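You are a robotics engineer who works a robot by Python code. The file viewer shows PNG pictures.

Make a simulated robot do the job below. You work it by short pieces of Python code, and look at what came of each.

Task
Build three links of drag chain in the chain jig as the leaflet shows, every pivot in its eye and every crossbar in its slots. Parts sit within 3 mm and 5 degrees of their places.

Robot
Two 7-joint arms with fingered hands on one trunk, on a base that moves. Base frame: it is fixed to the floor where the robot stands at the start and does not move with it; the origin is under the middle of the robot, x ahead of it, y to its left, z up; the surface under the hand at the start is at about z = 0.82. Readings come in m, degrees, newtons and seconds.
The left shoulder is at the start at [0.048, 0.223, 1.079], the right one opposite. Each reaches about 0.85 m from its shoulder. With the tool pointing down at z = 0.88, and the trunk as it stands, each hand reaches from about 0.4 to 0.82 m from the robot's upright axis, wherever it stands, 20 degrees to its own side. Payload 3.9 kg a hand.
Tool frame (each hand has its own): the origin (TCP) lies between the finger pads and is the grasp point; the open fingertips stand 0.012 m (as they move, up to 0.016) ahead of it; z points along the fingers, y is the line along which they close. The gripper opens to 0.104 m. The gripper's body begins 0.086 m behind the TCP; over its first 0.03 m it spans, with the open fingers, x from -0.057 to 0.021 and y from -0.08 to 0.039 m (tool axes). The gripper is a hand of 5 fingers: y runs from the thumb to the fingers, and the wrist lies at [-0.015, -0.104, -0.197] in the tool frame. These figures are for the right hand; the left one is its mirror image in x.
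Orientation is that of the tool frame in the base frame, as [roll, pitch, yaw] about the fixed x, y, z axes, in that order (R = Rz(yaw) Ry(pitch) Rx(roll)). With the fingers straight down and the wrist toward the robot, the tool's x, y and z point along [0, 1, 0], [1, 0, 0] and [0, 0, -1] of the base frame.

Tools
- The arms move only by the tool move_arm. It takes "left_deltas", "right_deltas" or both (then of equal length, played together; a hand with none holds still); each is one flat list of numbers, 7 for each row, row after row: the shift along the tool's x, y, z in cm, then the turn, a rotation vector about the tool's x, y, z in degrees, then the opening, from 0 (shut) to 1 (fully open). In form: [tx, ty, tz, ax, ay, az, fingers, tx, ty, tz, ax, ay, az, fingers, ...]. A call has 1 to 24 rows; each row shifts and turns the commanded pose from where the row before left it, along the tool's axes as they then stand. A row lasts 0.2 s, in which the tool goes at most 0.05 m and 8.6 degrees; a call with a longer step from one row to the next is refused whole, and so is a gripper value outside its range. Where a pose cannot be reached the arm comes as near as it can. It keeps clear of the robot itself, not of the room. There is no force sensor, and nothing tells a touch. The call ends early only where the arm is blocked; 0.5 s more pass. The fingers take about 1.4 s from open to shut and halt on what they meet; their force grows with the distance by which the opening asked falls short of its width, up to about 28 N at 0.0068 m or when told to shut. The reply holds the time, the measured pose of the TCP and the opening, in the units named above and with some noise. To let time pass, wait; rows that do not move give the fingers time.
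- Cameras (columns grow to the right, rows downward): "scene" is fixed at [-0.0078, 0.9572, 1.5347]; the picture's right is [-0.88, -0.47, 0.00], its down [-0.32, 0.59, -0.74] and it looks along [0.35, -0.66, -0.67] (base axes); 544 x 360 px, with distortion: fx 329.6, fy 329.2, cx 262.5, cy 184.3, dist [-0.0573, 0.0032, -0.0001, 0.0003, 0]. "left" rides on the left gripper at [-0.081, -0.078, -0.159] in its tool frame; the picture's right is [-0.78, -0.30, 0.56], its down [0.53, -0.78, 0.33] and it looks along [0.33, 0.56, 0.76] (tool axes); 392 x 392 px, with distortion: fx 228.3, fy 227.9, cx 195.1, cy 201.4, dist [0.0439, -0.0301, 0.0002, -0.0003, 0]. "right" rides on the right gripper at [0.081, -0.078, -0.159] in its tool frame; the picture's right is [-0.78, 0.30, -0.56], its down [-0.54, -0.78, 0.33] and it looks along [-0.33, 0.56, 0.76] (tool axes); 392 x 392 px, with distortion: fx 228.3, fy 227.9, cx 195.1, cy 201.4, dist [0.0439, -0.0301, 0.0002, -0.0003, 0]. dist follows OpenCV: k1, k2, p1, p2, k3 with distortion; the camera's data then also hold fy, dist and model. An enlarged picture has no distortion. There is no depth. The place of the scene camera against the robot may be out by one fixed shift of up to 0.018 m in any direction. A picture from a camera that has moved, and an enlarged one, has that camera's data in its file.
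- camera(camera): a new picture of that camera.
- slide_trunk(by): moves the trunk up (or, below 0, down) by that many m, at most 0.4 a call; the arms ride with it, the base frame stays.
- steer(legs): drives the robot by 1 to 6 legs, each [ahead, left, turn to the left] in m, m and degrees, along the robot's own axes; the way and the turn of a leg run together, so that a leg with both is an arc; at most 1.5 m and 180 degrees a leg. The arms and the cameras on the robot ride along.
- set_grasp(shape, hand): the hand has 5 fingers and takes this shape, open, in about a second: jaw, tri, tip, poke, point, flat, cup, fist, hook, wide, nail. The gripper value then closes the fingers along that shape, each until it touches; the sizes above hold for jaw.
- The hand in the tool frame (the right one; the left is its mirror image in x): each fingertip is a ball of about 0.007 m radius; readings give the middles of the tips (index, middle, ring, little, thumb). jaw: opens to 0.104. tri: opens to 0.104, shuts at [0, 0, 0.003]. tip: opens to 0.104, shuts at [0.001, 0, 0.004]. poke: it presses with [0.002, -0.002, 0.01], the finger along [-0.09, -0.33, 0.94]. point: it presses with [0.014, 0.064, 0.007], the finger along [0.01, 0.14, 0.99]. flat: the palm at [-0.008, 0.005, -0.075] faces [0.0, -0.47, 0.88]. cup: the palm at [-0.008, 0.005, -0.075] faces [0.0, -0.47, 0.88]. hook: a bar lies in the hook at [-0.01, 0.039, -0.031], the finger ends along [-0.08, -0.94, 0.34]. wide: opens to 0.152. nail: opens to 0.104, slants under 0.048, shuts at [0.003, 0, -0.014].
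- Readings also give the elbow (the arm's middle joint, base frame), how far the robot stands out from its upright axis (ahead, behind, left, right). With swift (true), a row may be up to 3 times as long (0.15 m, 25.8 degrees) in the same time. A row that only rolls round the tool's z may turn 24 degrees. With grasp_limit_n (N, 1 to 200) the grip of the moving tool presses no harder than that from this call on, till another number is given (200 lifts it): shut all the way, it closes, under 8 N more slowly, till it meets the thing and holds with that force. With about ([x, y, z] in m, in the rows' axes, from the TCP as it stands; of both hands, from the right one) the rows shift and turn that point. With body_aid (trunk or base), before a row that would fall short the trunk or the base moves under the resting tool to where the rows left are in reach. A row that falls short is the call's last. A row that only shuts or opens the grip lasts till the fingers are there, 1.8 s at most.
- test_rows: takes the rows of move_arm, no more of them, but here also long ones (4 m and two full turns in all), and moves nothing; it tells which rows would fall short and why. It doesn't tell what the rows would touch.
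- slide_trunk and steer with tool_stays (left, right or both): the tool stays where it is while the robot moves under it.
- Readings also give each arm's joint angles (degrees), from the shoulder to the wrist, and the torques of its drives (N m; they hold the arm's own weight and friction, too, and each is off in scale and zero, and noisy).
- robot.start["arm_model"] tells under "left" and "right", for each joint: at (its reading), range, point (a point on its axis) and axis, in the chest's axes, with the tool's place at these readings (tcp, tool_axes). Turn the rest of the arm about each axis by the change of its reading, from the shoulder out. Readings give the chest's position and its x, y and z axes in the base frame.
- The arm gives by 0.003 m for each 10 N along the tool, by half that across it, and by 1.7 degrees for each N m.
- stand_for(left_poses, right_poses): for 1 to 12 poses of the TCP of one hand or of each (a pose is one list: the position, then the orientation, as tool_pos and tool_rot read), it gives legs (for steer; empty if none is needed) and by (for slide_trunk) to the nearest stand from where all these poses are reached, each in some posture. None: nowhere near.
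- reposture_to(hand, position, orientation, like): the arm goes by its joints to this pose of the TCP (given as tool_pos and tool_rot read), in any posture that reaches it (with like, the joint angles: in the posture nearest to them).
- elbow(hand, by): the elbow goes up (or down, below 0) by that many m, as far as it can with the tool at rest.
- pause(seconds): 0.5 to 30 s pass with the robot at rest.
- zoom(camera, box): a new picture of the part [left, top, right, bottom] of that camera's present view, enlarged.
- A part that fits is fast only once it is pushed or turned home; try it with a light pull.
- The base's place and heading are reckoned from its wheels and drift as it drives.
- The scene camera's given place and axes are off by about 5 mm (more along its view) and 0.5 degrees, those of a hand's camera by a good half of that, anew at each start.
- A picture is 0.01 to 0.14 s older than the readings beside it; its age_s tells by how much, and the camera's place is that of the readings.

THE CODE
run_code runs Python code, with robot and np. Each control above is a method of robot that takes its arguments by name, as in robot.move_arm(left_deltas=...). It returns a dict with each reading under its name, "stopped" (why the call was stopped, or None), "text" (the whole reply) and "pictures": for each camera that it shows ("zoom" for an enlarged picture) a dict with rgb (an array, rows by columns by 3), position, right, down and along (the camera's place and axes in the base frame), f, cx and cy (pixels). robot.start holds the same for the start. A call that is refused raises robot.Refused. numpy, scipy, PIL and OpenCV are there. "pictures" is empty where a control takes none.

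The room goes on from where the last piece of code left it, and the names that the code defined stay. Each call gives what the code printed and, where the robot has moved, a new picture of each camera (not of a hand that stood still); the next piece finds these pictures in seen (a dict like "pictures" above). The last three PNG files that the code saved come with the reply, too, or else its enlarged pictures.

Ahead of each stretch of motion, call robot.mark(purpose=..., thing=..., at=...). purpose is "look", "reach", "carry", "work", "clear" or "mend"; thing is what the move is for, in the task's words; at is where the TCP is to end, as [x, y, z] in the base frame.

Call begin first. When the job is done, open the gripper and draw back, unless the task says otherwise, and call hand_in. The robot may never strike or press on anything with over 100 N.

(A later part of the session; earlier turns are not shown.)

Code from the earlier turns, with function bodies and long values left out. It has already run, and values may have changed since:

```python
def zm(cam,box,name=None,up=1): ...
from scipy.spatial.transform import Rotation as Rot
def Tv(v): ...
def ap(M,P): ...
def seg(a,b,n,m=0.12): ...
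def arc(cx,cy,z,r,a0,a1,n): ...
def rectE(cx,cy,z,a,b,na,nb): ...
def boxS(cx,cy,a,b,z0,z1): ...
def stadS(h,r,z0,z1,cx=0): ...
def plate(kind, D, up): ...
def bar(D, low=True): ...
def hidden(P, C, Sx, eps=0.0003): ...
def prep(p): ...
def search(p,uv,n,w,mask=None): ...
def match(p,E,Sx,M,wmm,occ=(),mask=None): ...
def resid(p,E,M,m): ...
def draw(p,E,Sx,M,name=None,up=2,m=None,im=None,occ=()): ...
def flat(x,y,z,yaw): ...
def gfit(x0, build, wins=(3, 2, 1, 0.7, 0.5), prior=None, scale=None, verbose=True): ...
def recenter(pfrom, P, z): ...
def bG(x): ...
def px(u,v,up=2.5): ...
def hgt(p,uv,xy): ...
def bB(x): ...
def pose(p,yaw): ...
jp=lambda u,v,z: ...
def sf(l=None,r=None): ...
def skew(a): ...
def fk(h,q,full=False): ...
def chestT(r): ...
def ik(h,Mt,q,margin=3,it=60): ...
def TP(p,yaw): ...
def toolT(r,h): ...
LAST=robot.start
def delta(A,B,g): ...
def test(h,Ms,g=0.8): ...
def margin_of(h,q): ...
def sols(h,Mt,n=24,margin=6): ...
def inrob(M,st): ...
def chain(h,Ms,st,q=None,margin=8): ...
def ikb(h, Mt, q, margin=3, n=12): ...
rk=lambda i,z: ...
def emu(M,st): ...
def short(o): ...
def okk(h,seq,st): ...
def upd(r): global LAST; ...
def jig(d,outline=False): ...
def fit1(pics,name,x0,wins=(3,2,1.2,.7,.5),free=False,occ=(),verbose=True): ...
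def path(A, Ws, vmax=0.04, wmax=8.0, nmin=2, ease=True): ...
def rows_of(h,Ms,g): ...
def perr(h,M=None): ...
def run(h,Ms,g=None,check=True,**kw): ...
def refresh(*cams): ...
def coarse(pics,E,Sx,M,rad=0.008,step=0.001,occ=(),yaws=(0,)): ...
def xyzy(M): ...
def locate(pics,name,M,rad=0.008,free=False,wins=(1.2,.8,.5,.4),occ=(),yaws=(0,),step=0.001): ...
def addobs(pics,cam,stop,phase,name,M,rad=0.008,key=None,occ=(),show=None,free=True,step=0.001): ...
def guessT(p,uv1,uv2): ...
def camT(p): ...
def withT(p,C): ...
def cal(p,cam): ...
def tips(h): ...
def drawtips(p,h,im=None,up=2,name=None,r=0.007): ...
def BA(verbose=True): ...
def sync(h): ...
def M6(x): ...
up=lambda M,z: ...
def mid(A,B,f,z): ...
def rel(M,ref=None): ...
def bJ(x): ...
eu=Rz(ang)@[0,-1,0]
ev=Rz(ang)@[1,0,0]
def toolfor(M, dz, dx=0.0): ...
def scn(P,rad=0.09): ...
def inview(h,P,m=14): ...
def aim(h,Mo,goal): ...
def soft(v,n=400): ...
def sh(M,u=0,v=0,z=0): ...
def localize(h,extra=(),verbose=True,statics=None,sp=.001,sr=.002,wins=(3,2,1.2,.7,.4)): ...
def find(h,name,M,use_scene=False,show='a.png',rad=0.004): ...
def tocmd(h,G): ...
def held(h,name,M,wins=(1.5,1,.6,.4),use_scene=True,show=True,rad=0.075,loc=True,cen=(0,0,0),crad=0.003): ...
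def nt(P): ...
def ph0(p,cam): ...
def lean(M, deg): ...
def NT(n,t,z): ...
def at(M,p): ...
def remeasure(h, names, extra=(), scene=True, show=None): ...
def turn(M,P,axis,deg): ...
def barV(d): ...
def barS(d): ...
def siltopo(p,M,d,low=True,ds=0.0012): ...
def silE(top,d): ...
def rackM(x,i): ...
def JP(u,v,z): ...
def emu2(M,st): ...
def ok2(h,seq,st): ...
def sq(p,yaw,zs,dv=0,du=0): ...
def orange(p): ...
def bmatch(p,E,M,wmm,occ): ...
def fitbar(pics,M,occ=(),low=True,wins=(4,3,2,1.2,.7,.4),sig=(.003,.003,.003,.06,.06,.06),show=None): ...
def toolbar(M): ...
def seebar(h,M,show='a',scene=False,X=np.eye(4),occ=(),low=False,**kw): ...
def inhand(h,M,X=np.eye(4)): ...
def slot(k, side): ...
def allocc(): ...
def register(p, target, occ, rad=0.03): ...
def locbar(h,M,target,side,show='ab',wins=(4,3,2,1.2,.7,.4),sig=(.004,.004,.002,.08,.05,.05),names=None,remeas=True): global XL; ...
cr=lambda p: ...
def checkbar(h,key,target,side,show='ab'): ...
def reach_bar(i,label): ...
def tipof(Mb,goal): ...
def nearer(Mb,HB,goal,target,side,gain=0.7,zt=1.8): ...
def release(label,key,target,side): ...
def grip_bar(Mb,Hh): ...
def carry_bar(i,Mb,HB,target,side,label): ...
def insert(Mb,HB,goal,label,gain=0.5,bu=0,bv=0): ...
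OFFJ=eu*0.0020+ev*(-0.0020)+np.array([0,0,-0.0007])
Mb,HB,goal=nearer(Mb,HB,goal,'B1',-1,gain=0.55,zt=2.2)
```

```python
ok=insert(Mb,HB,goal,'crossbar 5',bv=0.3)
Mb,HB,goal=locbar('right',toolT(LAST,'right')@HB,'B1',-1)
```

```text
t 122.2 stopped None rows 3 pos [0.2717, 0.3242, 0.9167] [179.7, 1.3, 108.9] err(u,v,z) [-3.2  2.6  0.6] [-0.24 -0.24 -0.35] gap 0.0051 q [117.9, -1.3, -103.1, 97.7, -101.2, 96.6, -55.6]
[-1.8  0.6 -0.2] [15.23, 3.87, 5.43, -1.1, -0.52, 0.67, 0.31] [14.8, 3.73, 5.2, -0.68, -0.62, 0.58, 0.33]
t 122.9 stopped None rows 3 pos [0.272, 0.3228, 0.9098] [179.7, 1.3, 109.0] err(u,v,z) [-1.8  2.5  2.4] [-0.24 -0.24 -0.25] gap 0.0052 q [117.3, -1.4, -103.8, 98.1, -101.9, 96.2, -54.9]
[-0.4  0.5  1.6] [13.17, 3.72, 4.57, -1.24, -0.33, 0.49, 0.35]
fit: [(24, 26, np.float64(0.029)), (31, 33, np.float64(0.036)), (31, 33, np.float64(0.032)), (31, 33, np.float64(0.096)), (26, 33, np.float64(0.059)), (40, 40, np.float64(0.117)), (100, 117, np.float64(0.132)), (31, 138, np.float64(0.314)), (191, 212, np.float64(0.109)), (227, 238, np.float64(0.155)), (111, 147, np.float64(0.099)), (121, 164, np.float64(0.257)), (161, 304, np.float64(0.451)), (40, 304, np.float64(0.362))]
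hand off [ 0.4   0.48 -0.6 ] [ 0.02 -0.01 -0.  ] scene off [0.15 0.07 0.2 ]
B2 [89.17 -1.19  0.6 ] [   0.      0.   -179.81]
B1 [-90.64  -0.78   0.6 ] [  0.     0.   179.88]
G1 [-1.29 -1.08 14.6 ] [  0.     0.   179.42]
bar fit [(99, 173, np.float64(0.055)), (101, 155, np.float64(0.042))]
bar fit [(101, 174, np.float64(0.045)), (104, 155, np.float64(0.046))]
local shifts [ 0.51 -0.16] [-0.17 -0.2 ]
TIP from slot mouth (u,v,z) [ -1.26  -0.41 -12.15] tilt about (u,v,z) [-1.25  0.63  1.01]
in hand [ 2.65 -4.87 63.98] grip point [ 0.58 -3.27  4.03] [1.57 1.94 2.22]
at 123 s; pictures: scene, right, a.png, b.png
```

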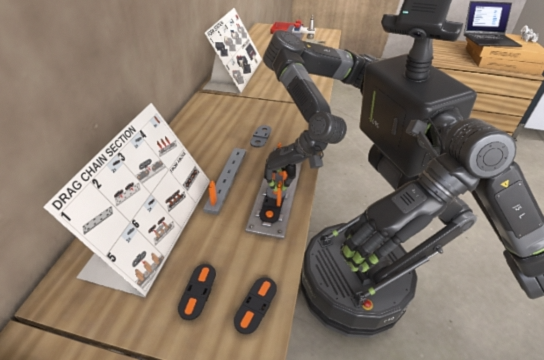

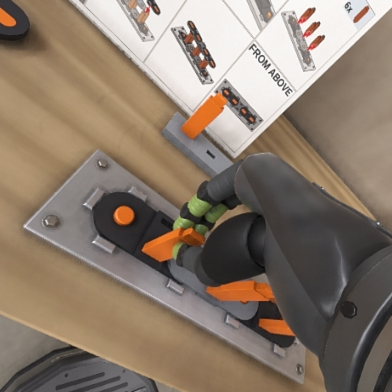

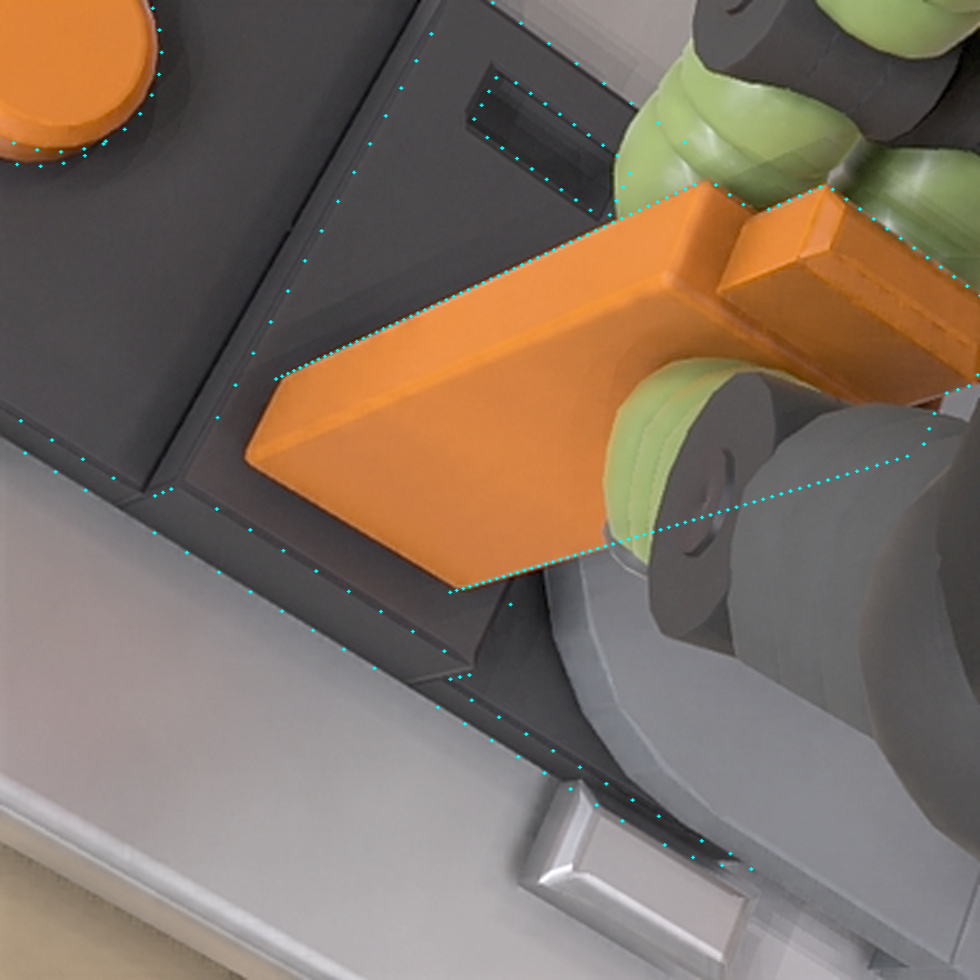

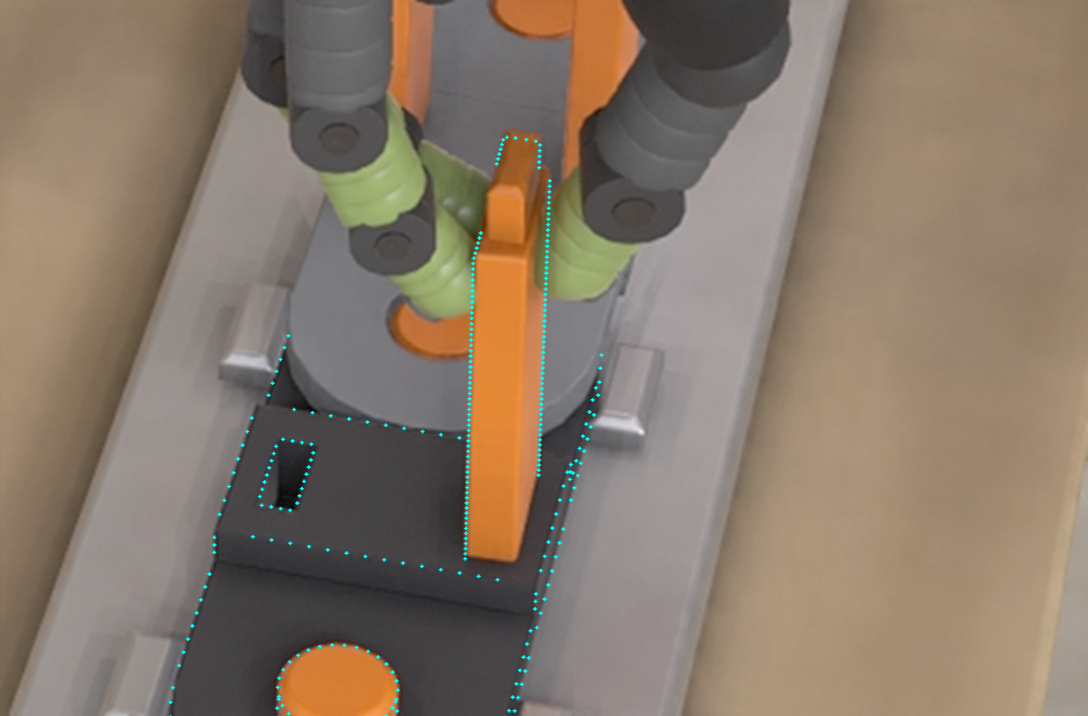

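```python
Mb=release('crossbar 5','c5','B1',-1)
R=Rot.from_matrix(Mb[:3,:3]@slot('B1',-1)[:3,:3].T).magnitude()
if np.degrees(R)<2:
    Mb,HB=reach_bar(5,'crossbar 6')
    print(np.round(ap(HB,[0,0,.06])*1000,2))
```

```text
t 125.0 stopped None rows 4 pos [0.271, 0.3223, 0.9469] [179.7, 1.3, 109.0] err(u,v,z) [-1.6  1.4  2.5] [-0.24 -0.24 -0.25] gap 0.0232 q [120.5, -0.7, -100.6, 97.2, -98.9, 98.4, -57.7]
bar fit [(142, 160, np.float64(0.032))]
c5 base off [-0.29  0.17 -0.24] top off [ 0.25  0.45 -0.25] tilt [-0.19  0.38  0.9 ]
t 127.6 stopped None rows 11 pos [0.4424, 0.408, 0.9005] [180.0, 0.0, 105.8] err(u,v,z) [-3.7  3.3  0.1] [-0.    0.   -0.12] gap 0.0213 q [110.6, 2.8, -108.0, 67.5, -108.3, 82.8, -81.9]
bar fit [(138, 169, np.float64(0.032))]
in hand [-0.85 -0.54 63.84] grip point [-0.84 -0.61  3.84] [-0.07 -0.01  0.25]
[[0.0082, 0.0144, 0.0046], [-0.009, 0.0172, 0.0025], [-0.0254, -0.0071, -0.0555], [-0.0354, -0.0084, -0.0625], [0.0012, -0.0147, 0.0025]]
[-0.84 -0.61  3.84]
at 128 s; pictures: scene, right, b.png, a.png
```

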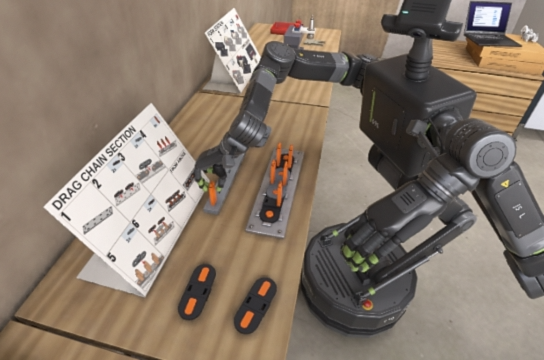

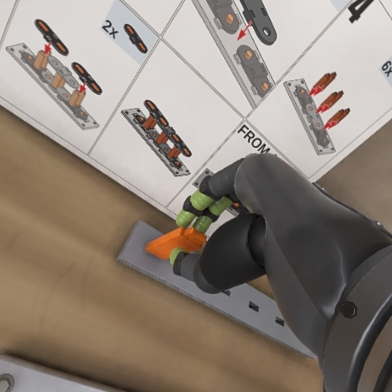

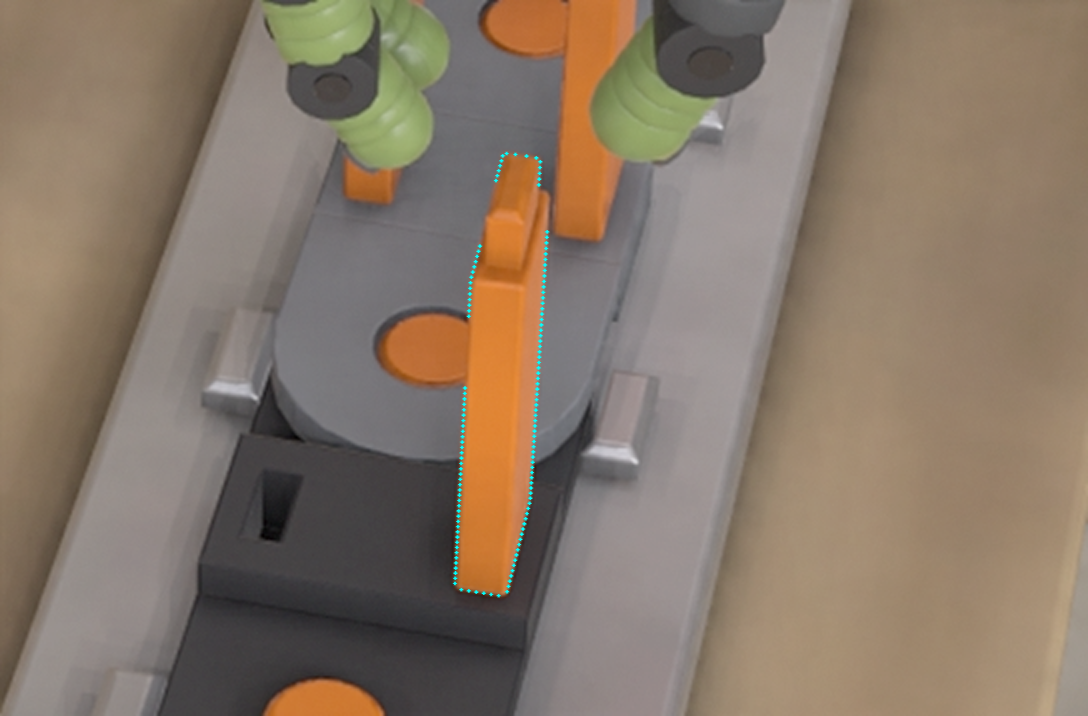

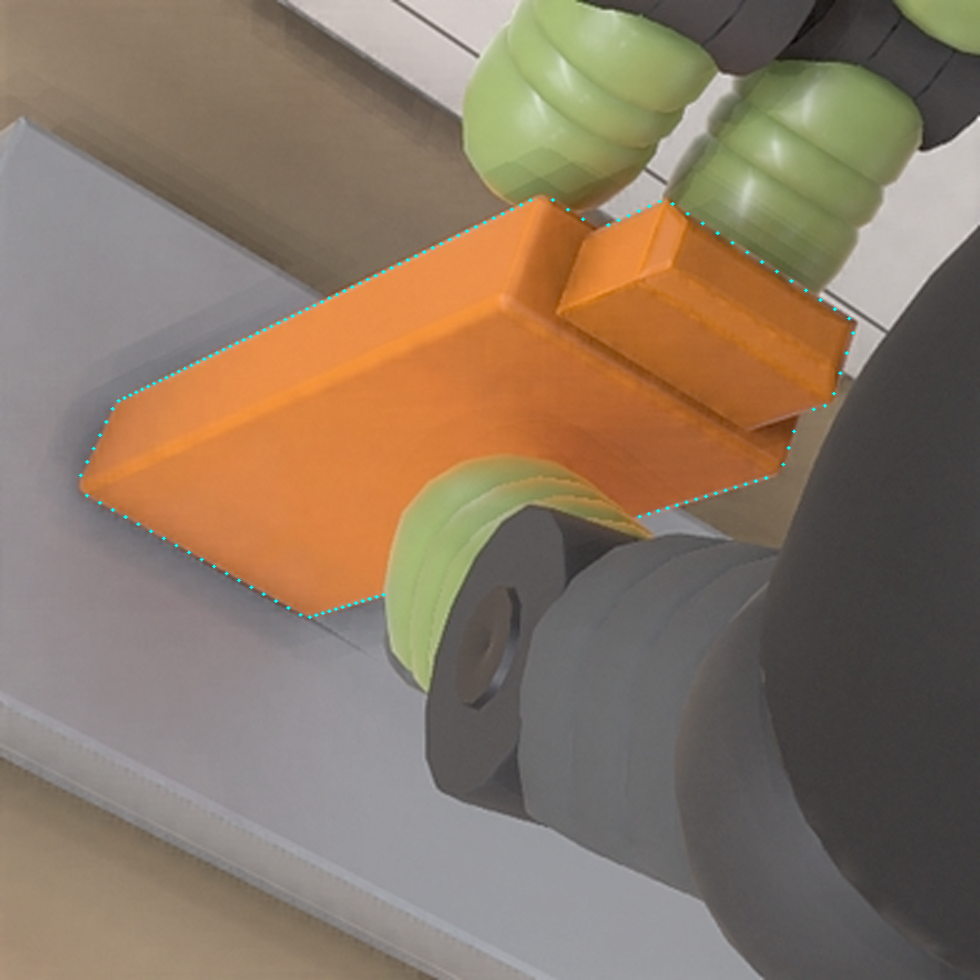

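```python
Mb,HB=grip_bar(Mb,HB)
```

```text
off by [0.44 0.99 0.16]
t 129.2 stopped None rows 1 pos [0.4426, 0.4079, 0.9006] [180.0, 0.0, 105.8] err(u,v,z) [-3.5  3.5  0.2] [-0.    0.   -0.12] gap 0.002 q [110.6, 2.9, -108.0, 67.5, -108.3, 82.9, -81.8]
bar fit [(120, 169, np.float64(0.03))]
[[0.0088, 0.0069, 0.0038], [-0.0076, 0.0087, 0.0041], [-0.025, -0.0065, -0.0609], [-0.0357, -0.0064, -0.0675], [0.0001, -0.0107, 0.0029]]
in hand [-0.97 -0.94 63.97] grip point [-1.18 -2.77  3.99] [-1.75  0.15 -2.74]
at 129 s; pictures: scene, right, a.png
```

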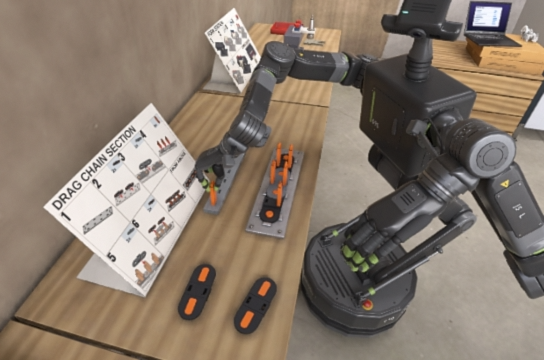

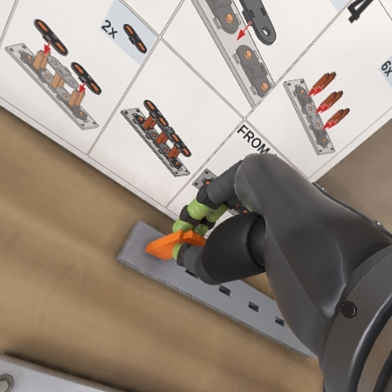

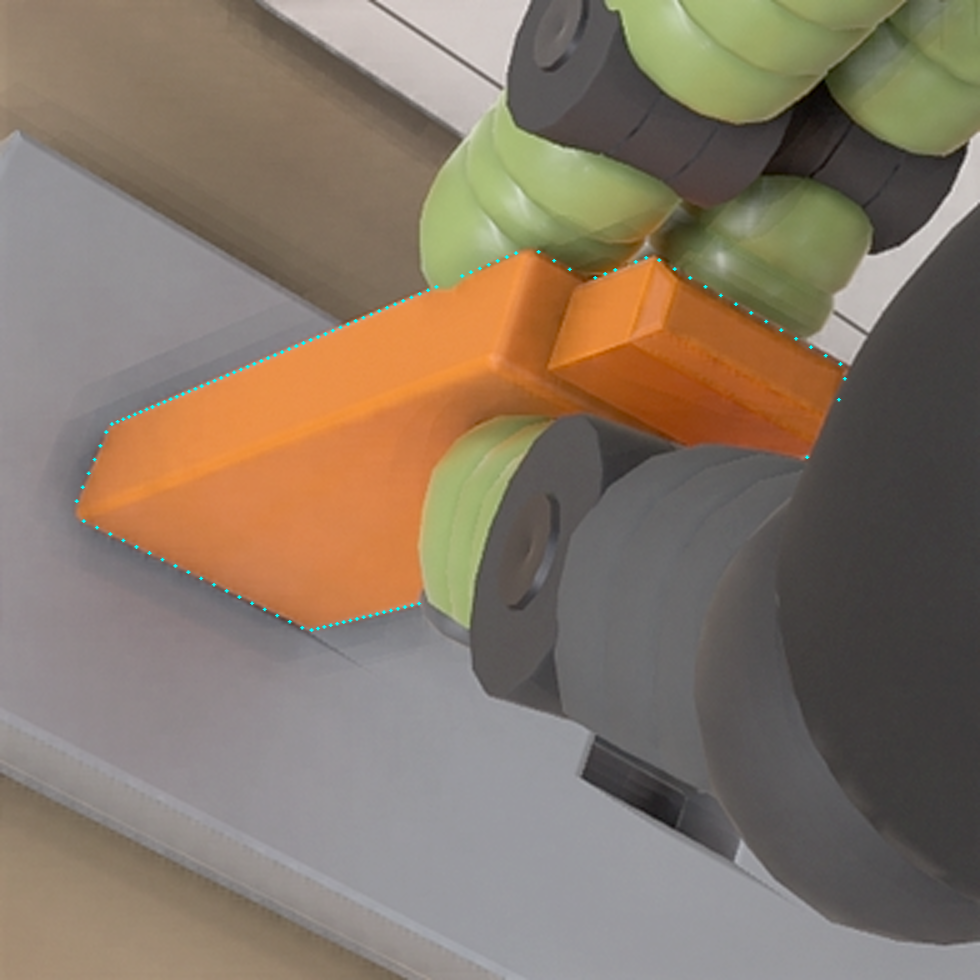

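```python
OFFJ=eu*0.0024+ev*(-0.0020)+np.array([0,0,-0.0007])
Mb,HB,goal=carry_bar(5,Mb,HB,'B1',1,'crossbar 6')
```

```text
t 131.9 stopped None rows 12 pos [0.3079, 0.3333, 0.9291] [179.8, 0.1, 103.3] err(u,v,z) [-2.3  2.5  1.5] [ 0.2  -0.11 -0.27] gap 0.0021 q [117.6, 1.2, -102.8, 93.5, -101.3, 97.6, -56.9]
[[0.01, 0.0069, 0.0042], [-0.0089, 0.0083, 0.0046], [-0.0257, -0.0052, -0.065], [-0.0377, -0.0054, -0.0713], [0.0001, -0.0107, 0.0029]]
fit: [(17, 27, np.float64(0.167)), (27, 33, np.float64(0.068)), (2, 13, np.float64(0.086)), (27, 33, np.float64(0.073)), (21, 26, np.float64(0.099)), (31, 31, np.float64(0.072)), (8, 8, np.float64(0.125)), (29, 40, np.float64(0.04)), (140, 141, np.float64(0.125)), (110, 139, np.float64(0.244)), (140, 199, np.float64(0.247)), (202, 215, np.float64(0.128)), (132, 157, np.float64(0.198)), (134, 149, np.float64(0.178)), (165, 286, np.float64(0.352)), (78, 286, np.float64(0.418))]
hand off [ 0.18 -1.11  1.77] [0.06 0.02 0.05] scene off [-0.02 -0.37  0.28]
B2 [89.38 -0.61  0.6 ] [   0.     0.  -179.6]
B1 [-90.43  -0.26   0.6 ] [  0.     0.   179.98]
G1 [-1.15 -0.48 14.6 ] [  0.    0.  179.6]
bar fit [(117, 174, np.float64(0.038)), (124, 165, np.float64(0.122))]
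bar fit [(116, 174, np.float64(0.029)), (126, 165, np.float64(0.083))]
local shifts [-0.59  0.73] [0.38 0.18]
TIP from slot mouth (u,v,z) [-1.44  0.52 10.17] tilt about (u,v,z) [1.18 0.65 0.11]
in hand [ 0.37 -1.63 63.39] grip point [-0.41 -2.63  3.41] [-0.97  0.72 -2.61]
at 132 s; pictures: scene, right, a.png, b.png
```

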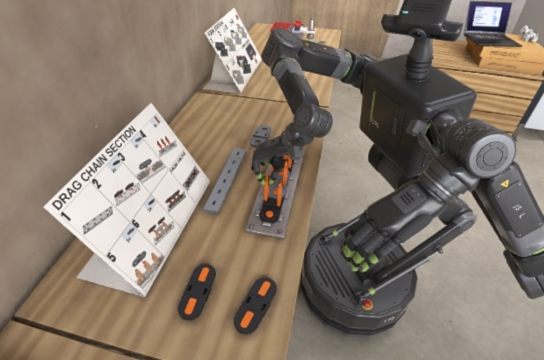

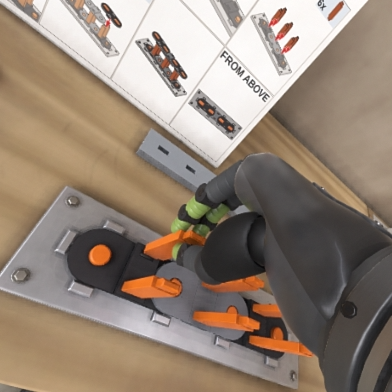

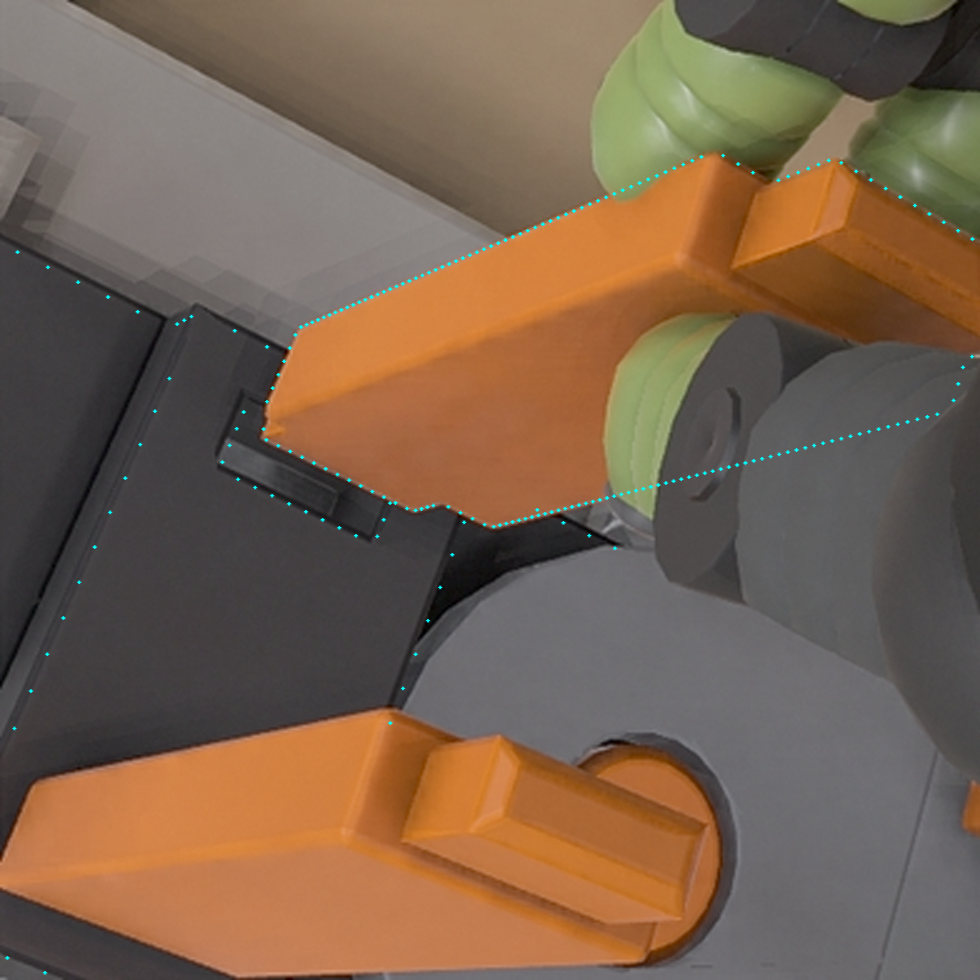

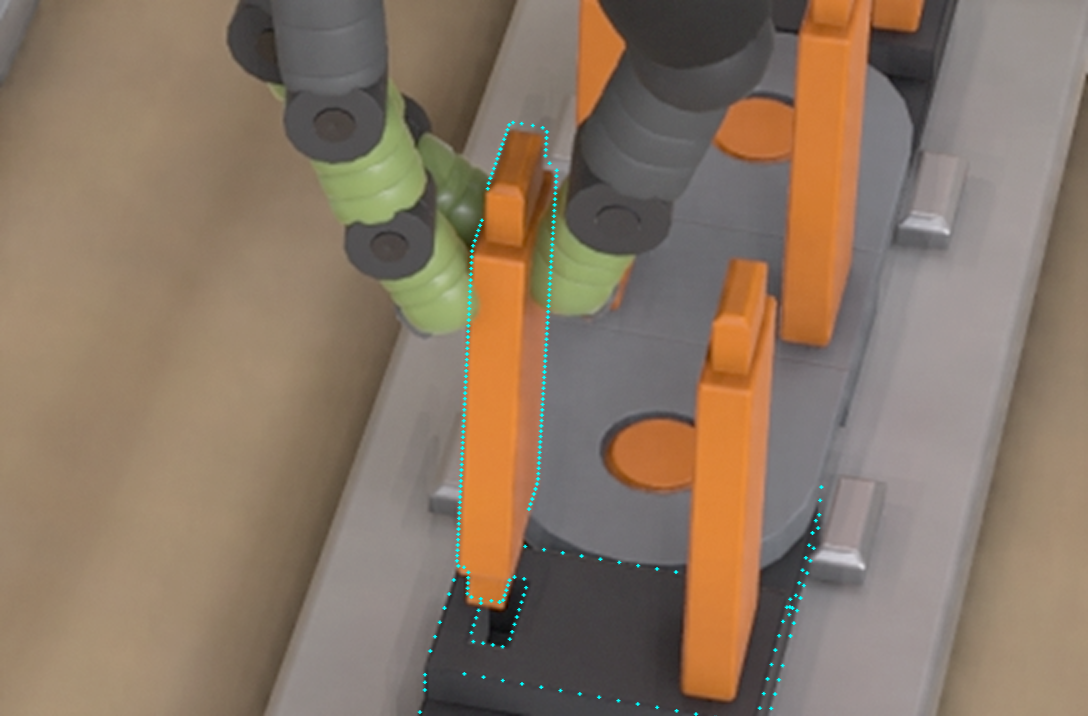

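```python
Mb,HB,goal=locbar('right',toolT(LAST,'right')@HB,'B1',1,wins=(4,3,3,2,2,1.2,.7,.4))
```

```text
fit: [(20, 27, np.float64(0.171)), (31, 33, np.float64(0.086)), (6, 16, np.float64(0.105)), (27, 33, np.float64(0.027)), (29, 33, np.float64(0.112)), (34, 34, np.float64(0.07)), (8, 8, np.float64(0.108)), (30, 40, np.float64(0.041)), (136, 140, np.float64(0.106)), (107, 136, np.float64(0.188)), (145, 200, np.float64(0.225)), (203, 215, np.float64(0.125)), (137, 156, np.float64(0.154)), (136, 148, np.float64(0.173)), (161, 291, np.float64(0.33)), (84, 291, np.float64(0.389))]
hand off [ 0.24 -1.14  1.87] [0.08 0.03 0.06] scene off [ 0.01 -0.41  0.3 ]
B2 [89.37 -0.52  0.6 ] [   0.     0.  -179.8]
B1 [-90.47  -0.21   0.6 ] [   0.      0.   -179.99]
G1 [-1.22 -0.43 14.6 ] [  0.     0.   179.54]
bar fit [(116, 174, np.float64(0.037)), (126, 165, np.float64(0.114))]
bar fit [(114, 174, np.float64(0.026)), (126, 165, np.float64(0.072))]
local shifts [-0.53  0.72] [0.39 0.03]
TIP from slot mouth (u,v,z) [-1.38  0.52 10.2 ] tilt about (u,v,z) [1.16 0.7  0.08]
in hand [ 0.37 -1.55 63.46] grip point [-0.42 -2.54  3.47] [-0.95  0.74 -2.6 ]
at 132 s; pictures: a.png, b.png
```

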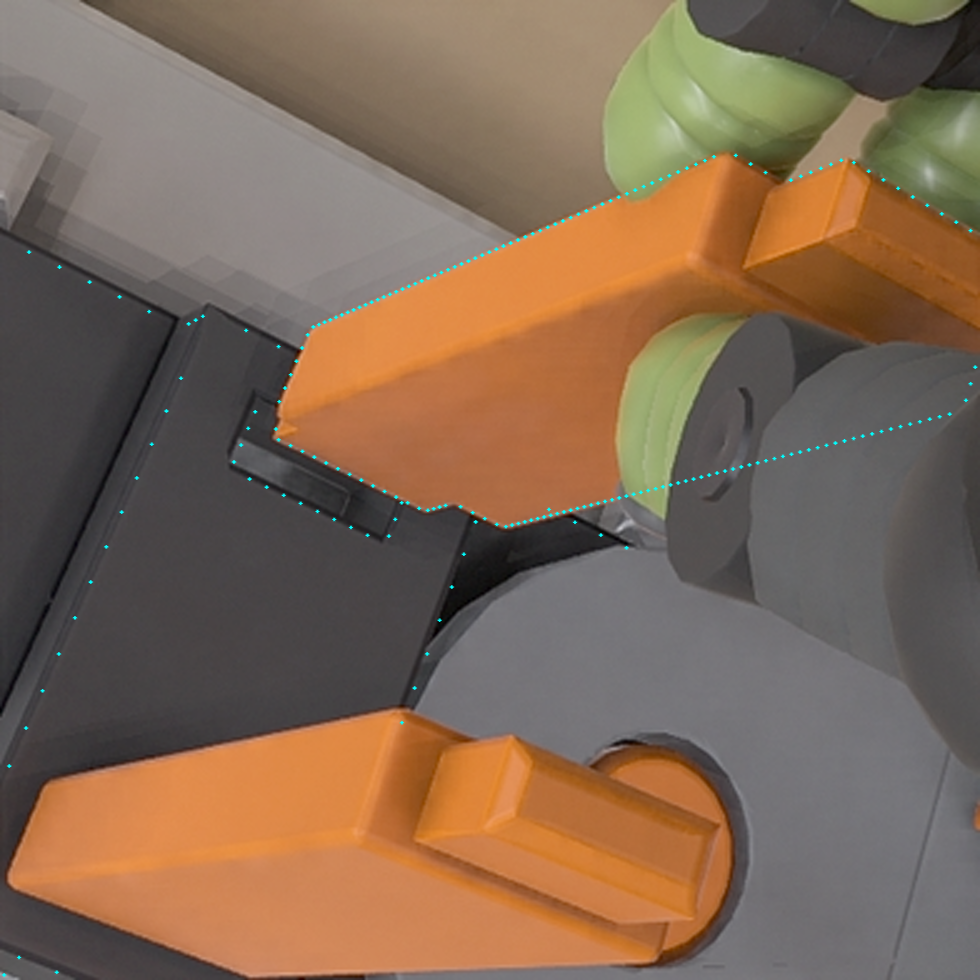

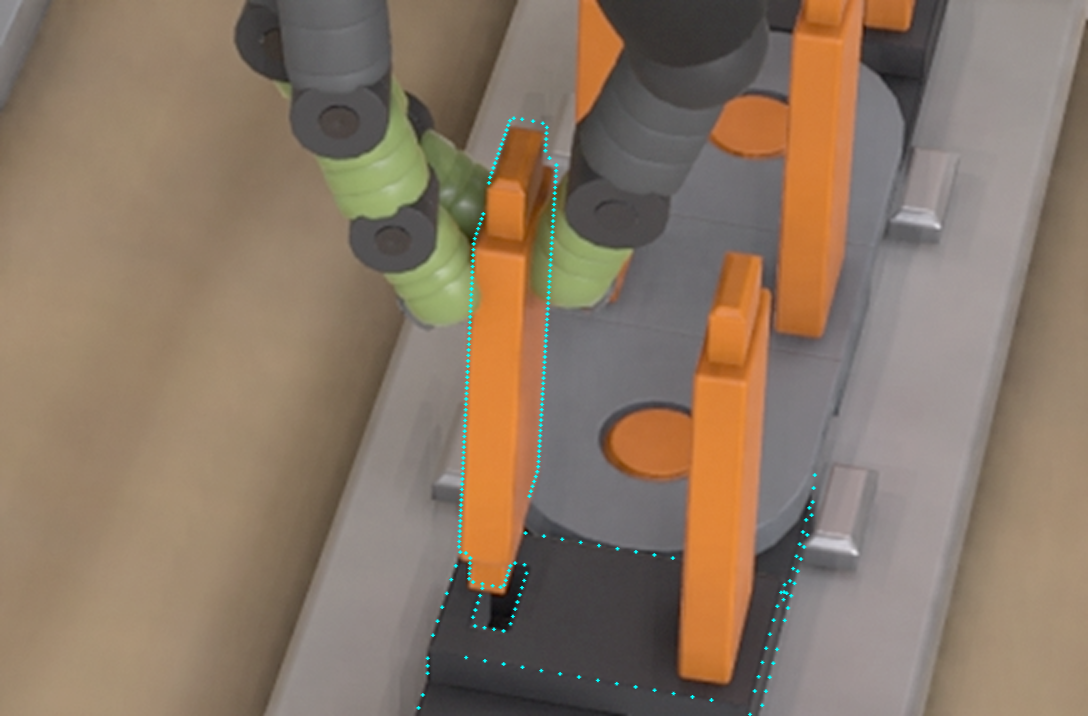

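```python
Mb,HB,goal=nearer(Mb,HB,goal,'B1',1,gain=0.7,zt=3.8)
```

```text
t 132.7 stopped None rows 3 pos [0.3089, 0.3333, 0.9219] [-178.8, 0.7, 103.4] err(u,v,z) [-2.1  2.4  0.7] [-0.07  0.05 -0.09] gap 0.0021 q [116.7, 1.5, -103.0, 93.0, -101.0, 97.0, -57.7]
fit: [(24, 27, np.float64(0.104)), (32, 33, np.float64(0.112)), (5, 13, np.float64(0.107)), (33, 33, np.float64(0.117)), (34, 34, np.float64(0.141)), (34, 34, np.float64(0.132)), (9, 9, np.float64(0.046)), (37, 40, np.float64(0.086)), (142, 142, np.float64(0.122)), (92, 135, np.float64(0.242)), (174, 196, np.float64(0.12)), (199, 210, np.float64(0.132)), (145, 156, np.float64(0.12)), (131, 146, np.float64(0.149)), (164, 292, np.float64(0.343)), (87, 292, np.float64(0.442))]
hand off [ 0.42 -0.8  -1.23] [-0.09 -0.03  0.07] scene off [ 0.1  -0.33  0.26]
B2 [89.28 -0.54  0.6 ] [  0.     0.   179.99]
B1 [-90.56  -0.34   0.6 ] [  0.     0.   179.89]
G1 [-1.23 -0.55 14.6 ] [  0.     0.   179.47]
bar fit [(117, 174, np.float64(0.037)), (145, 171, np.float64(0.086))]
bar fit [(114, 174, np.float64(0.023)), (144, 171, np.float64(0.065))]
local shifts [0.01 0.2 ] [0.27 0.03]
TIP from slot mouth (u,v,z) [0.82 0.29 0.8 ] tilt about (u,v,z) [-0.17  0.01  0.17]
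in hand [-0.39 -1.39 62.61] grip point [-1.22 -2.46  2.63] [-1.04  0.78 -2.47]
at 133 s; pictures: scene, right, a.png, b.png
```

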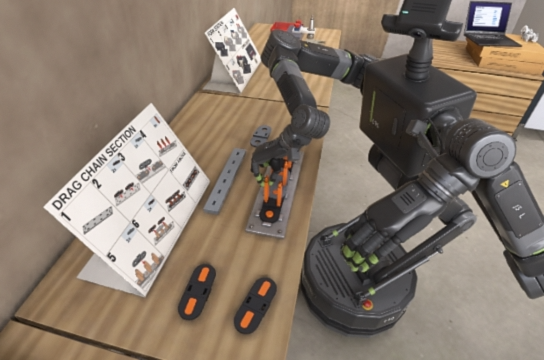

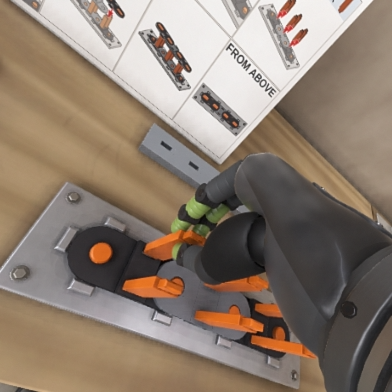

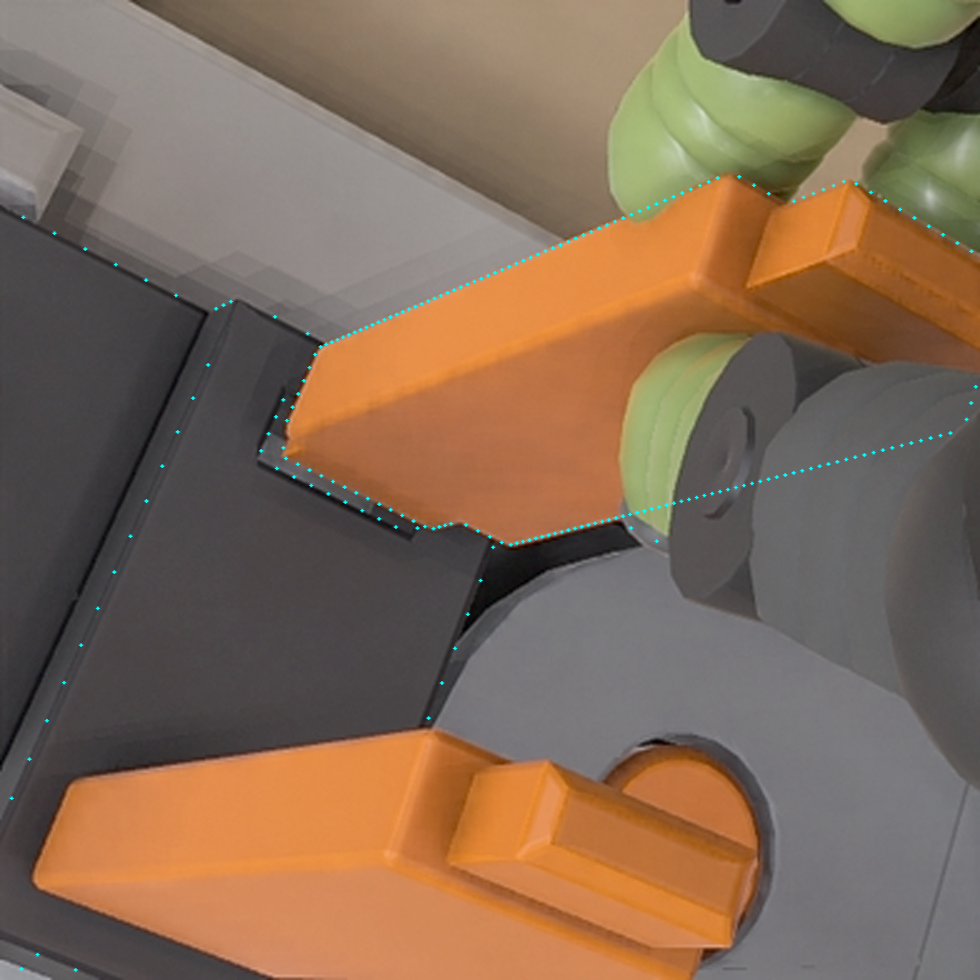

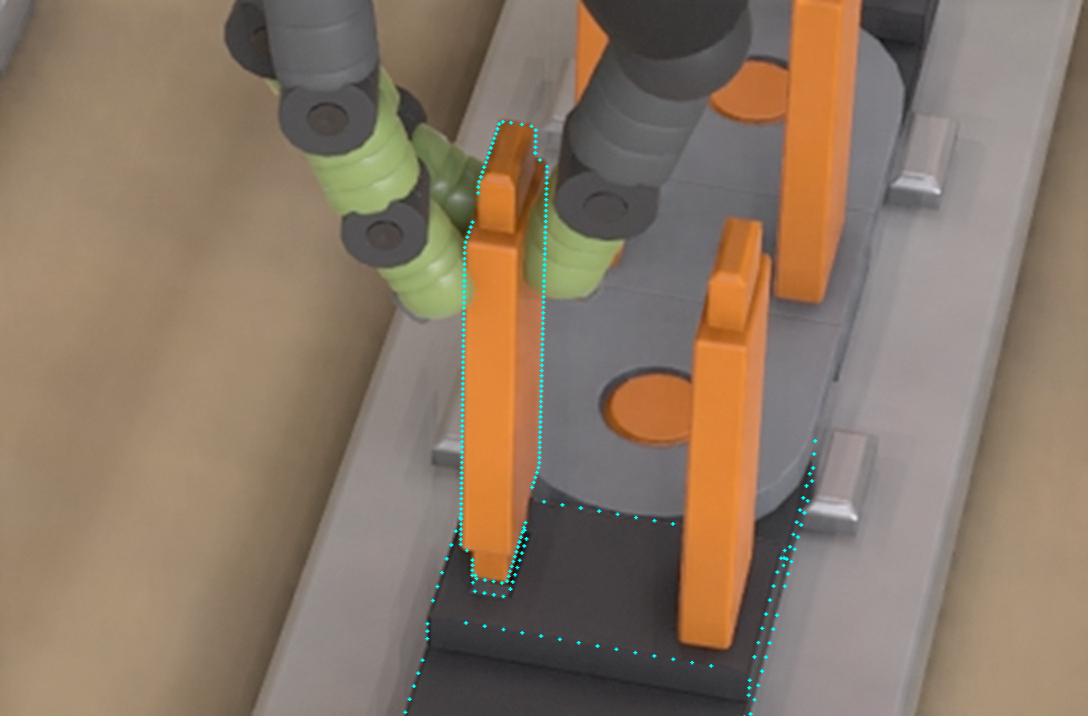

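```python
ok=insert(Mb,HB,goal,'crossbar 6',gain=0.3,bv=0.0)
Mb,HB,goal=locbar('right',toolT(LAST,'right')@HB,'B1',1)
```

```text
t 133.6 stopped None rows 3 pos [0.3085, 0.3325, 0.918] [-178.9, 0.7, 103.4] err(u,v,z) [-1.2  1.8  1.6] [ 0.03  0.04 -0.09] gap 0.0021 q [116.3, 1.5, -103.4, 93.1, -101.4, 96.7, -57.3]
[ 0.9 -0.6  0.9] [15.57, 4.51, 5.3, -1.21, -0.66, 0.48, 0.38] [15.4, 4.57, 5.17, -1.06, -0.68, 0.47, 0.37]
t 134.5 stopped None rows 3 pos [0.3091, 0.3334, 0.91] [-179.1, 0.7, 103.4] err(u,v,z) [-1.9  2.6  2.3] [ 0.23  0.03 -0.09] gap 0.0022 q [115.6, 1.2, -103.9, 93.1, -102.1, 96.3, -56.7]
[0.2 0.2 1.6] [13.81, 3.3, 4.25, -0.55, -0.4, 0.41, 0.31]
fit: [(24, 27, np.float64(0.127)), (28, 33, np.float64(0.103)), (3, 13, np.float64(0.12)), (33, 33, np.float64(0.103)), (34, 34, np.float64(0.061)), (34, 34, np.float64(0.161)), (2, 9, np.float64(0.054)), (40, 40, np.float64(0.068)), (130, 139, np.float64(0.095)), (59, 134, np.float64(0.322)), (168, 193, np.float64(0.135)), (193, 205, np.float64(0.115)), (131, 149, np.float64(0.106)), (131, 146, np.float64(0.163)), (166, 291, np.float64(0.367)), (76, 291, np.float64(0.288))]
hand off [ 0.93 -0.24 -0.49] [-0.06 -0.01  0.07] scene off [ 0.21 -0.27 -0.  ]
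B2 [89.24 -0.42  0.6 ] [   0.      0.   -179.92]
B1 [-90.45  -0.38   0.6 ] [  0.    0.  179.9]
G1 [-1.02 -0.56 14.6 ] [  0.    0.  179.5]
bar fit [(104, 173, np.float64(0.03)), (123, 171, np.float64(0.076))]
bar fit [(104, 173, np.float64(0.035)), (124, 171, np.float64(0.072))]
local shifts [0.02 0.2 ] [ 0.45 -0.22]
TIP from slot mouth (u,v,z) [  0.25   0.32 -11.56] tilt about (u,v,z) [-0.28  0.03  0.04]
in hand [ 0.48 -2.48 63.8 ] grip point [-0.34 -3.14  3.81] [-0.64  0.77 -2.35]
at 134 s; pictures: scene, right, a.png, b.png
```

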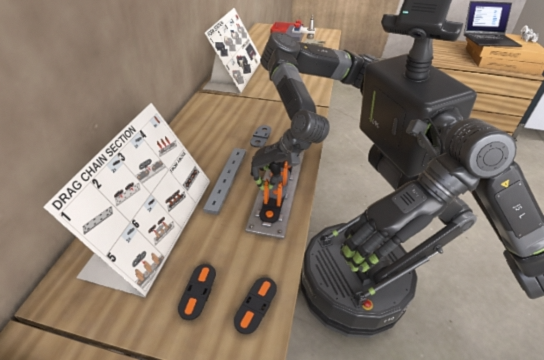

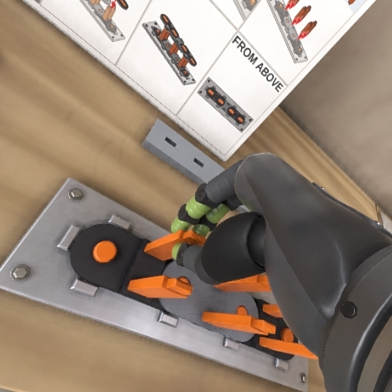

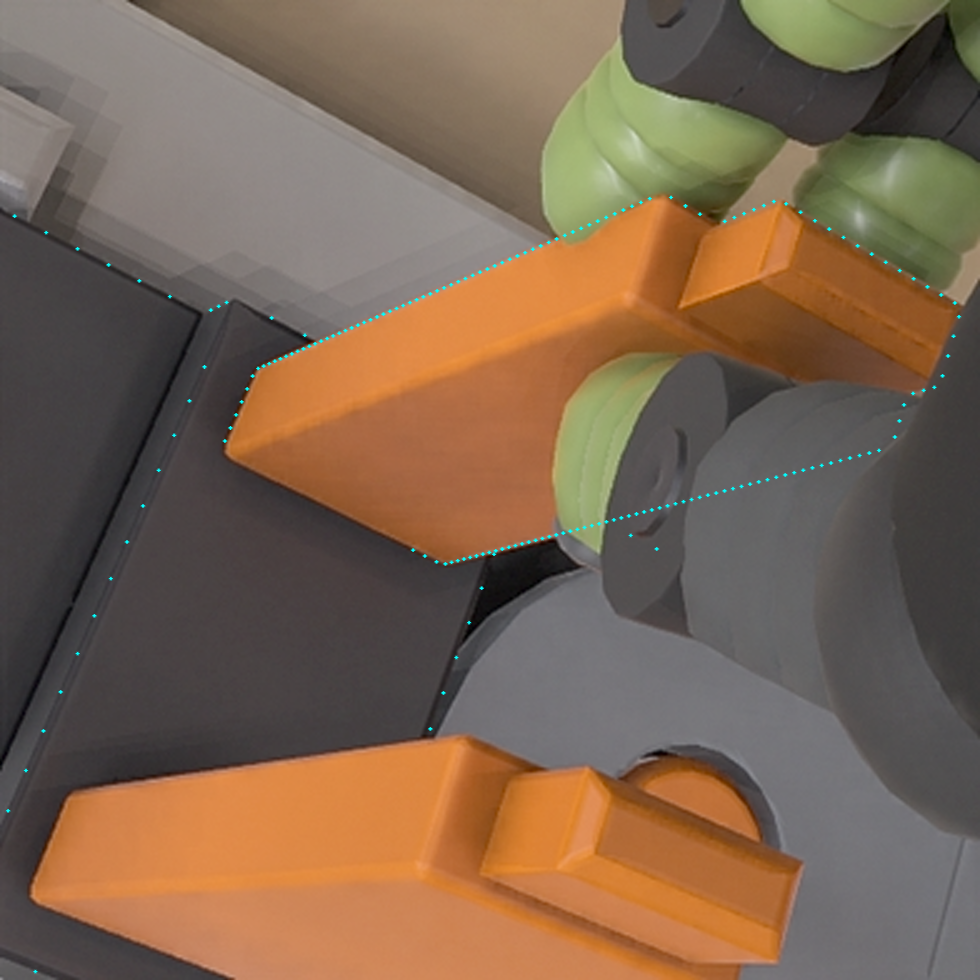

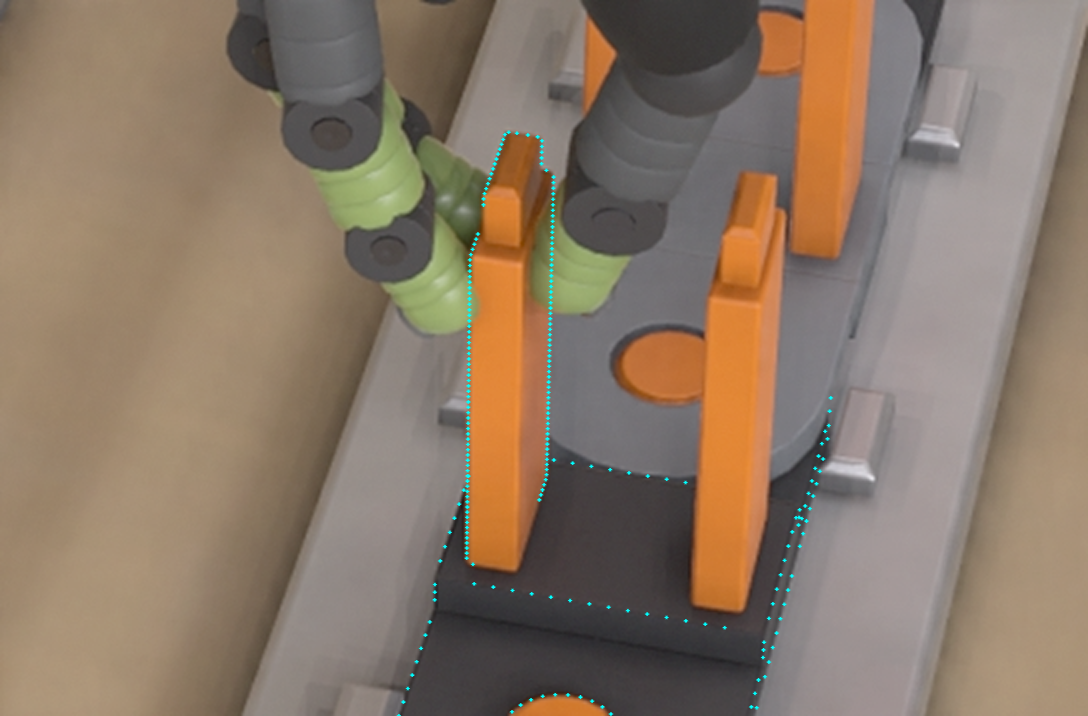

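```python
Mb=release('crossbar 6','c6','B1',1)
```

```text
t 136.5 stopped None rows 4 pos [0.3082, 0.3337, 0.9445] [-178.8, 0.8, 103.3] err(u,v,z) [-2.4  1.8 -0.2] [-0.07 -0.05 -0.19] gap 0.0201 q [118.5, 1.8, -101.4, 92.1, -99.5, 98.3, -59.4]
bar fit [(168, 168, np.float64(0.037))]
c6 base off [-0.17 -0.01 -0.11] top off [ 0.15  0.17 -0.11] tilt [-0.13  0.23  0.01]
at 137 s; pictures: scene, right, b.png
```

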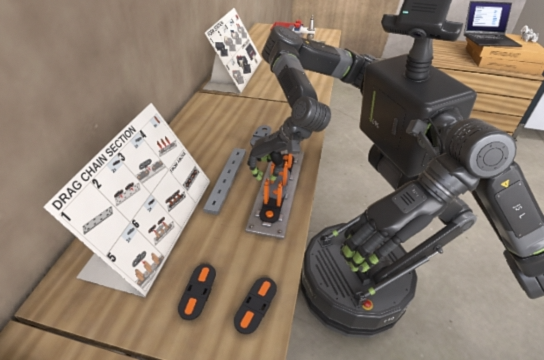

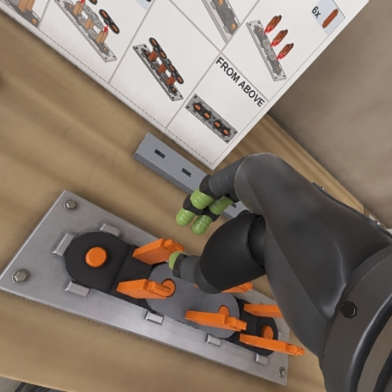

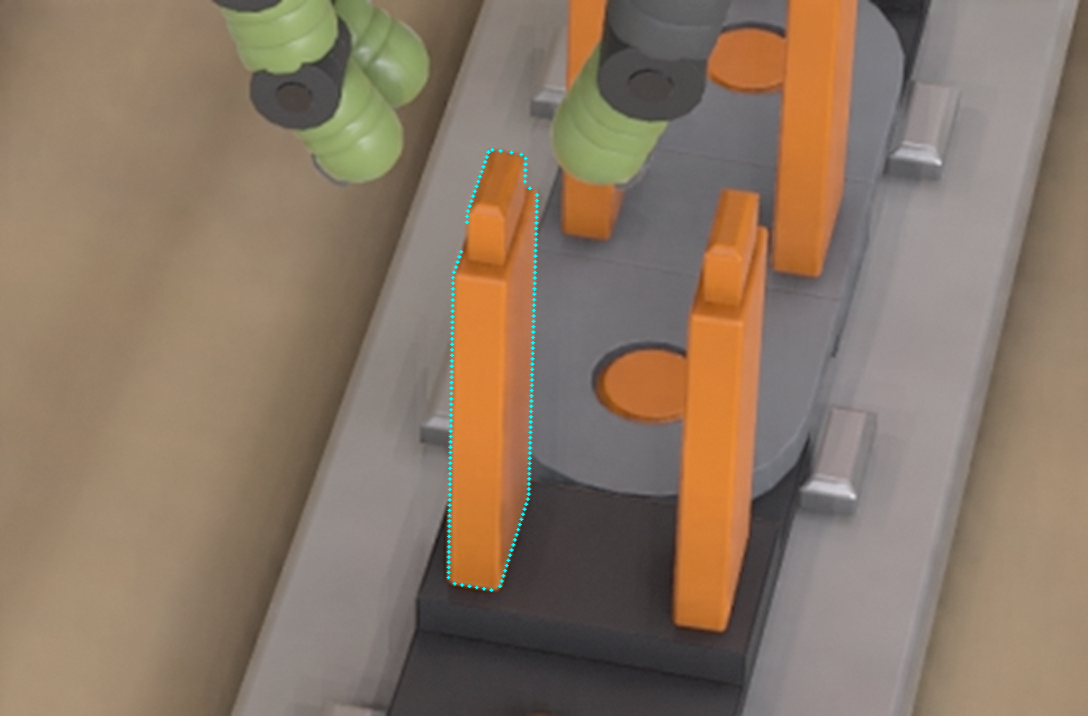

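```python
zm('scene',[95,200,195,295],'a.png',1.6)
zm('right',[30,0,270,150],'b.png',2.2)
zm('scene',[225,105,305,165],'c.png',1.5)
```

```text
at 137 s; pictures: a.png, b.png, c.png
```

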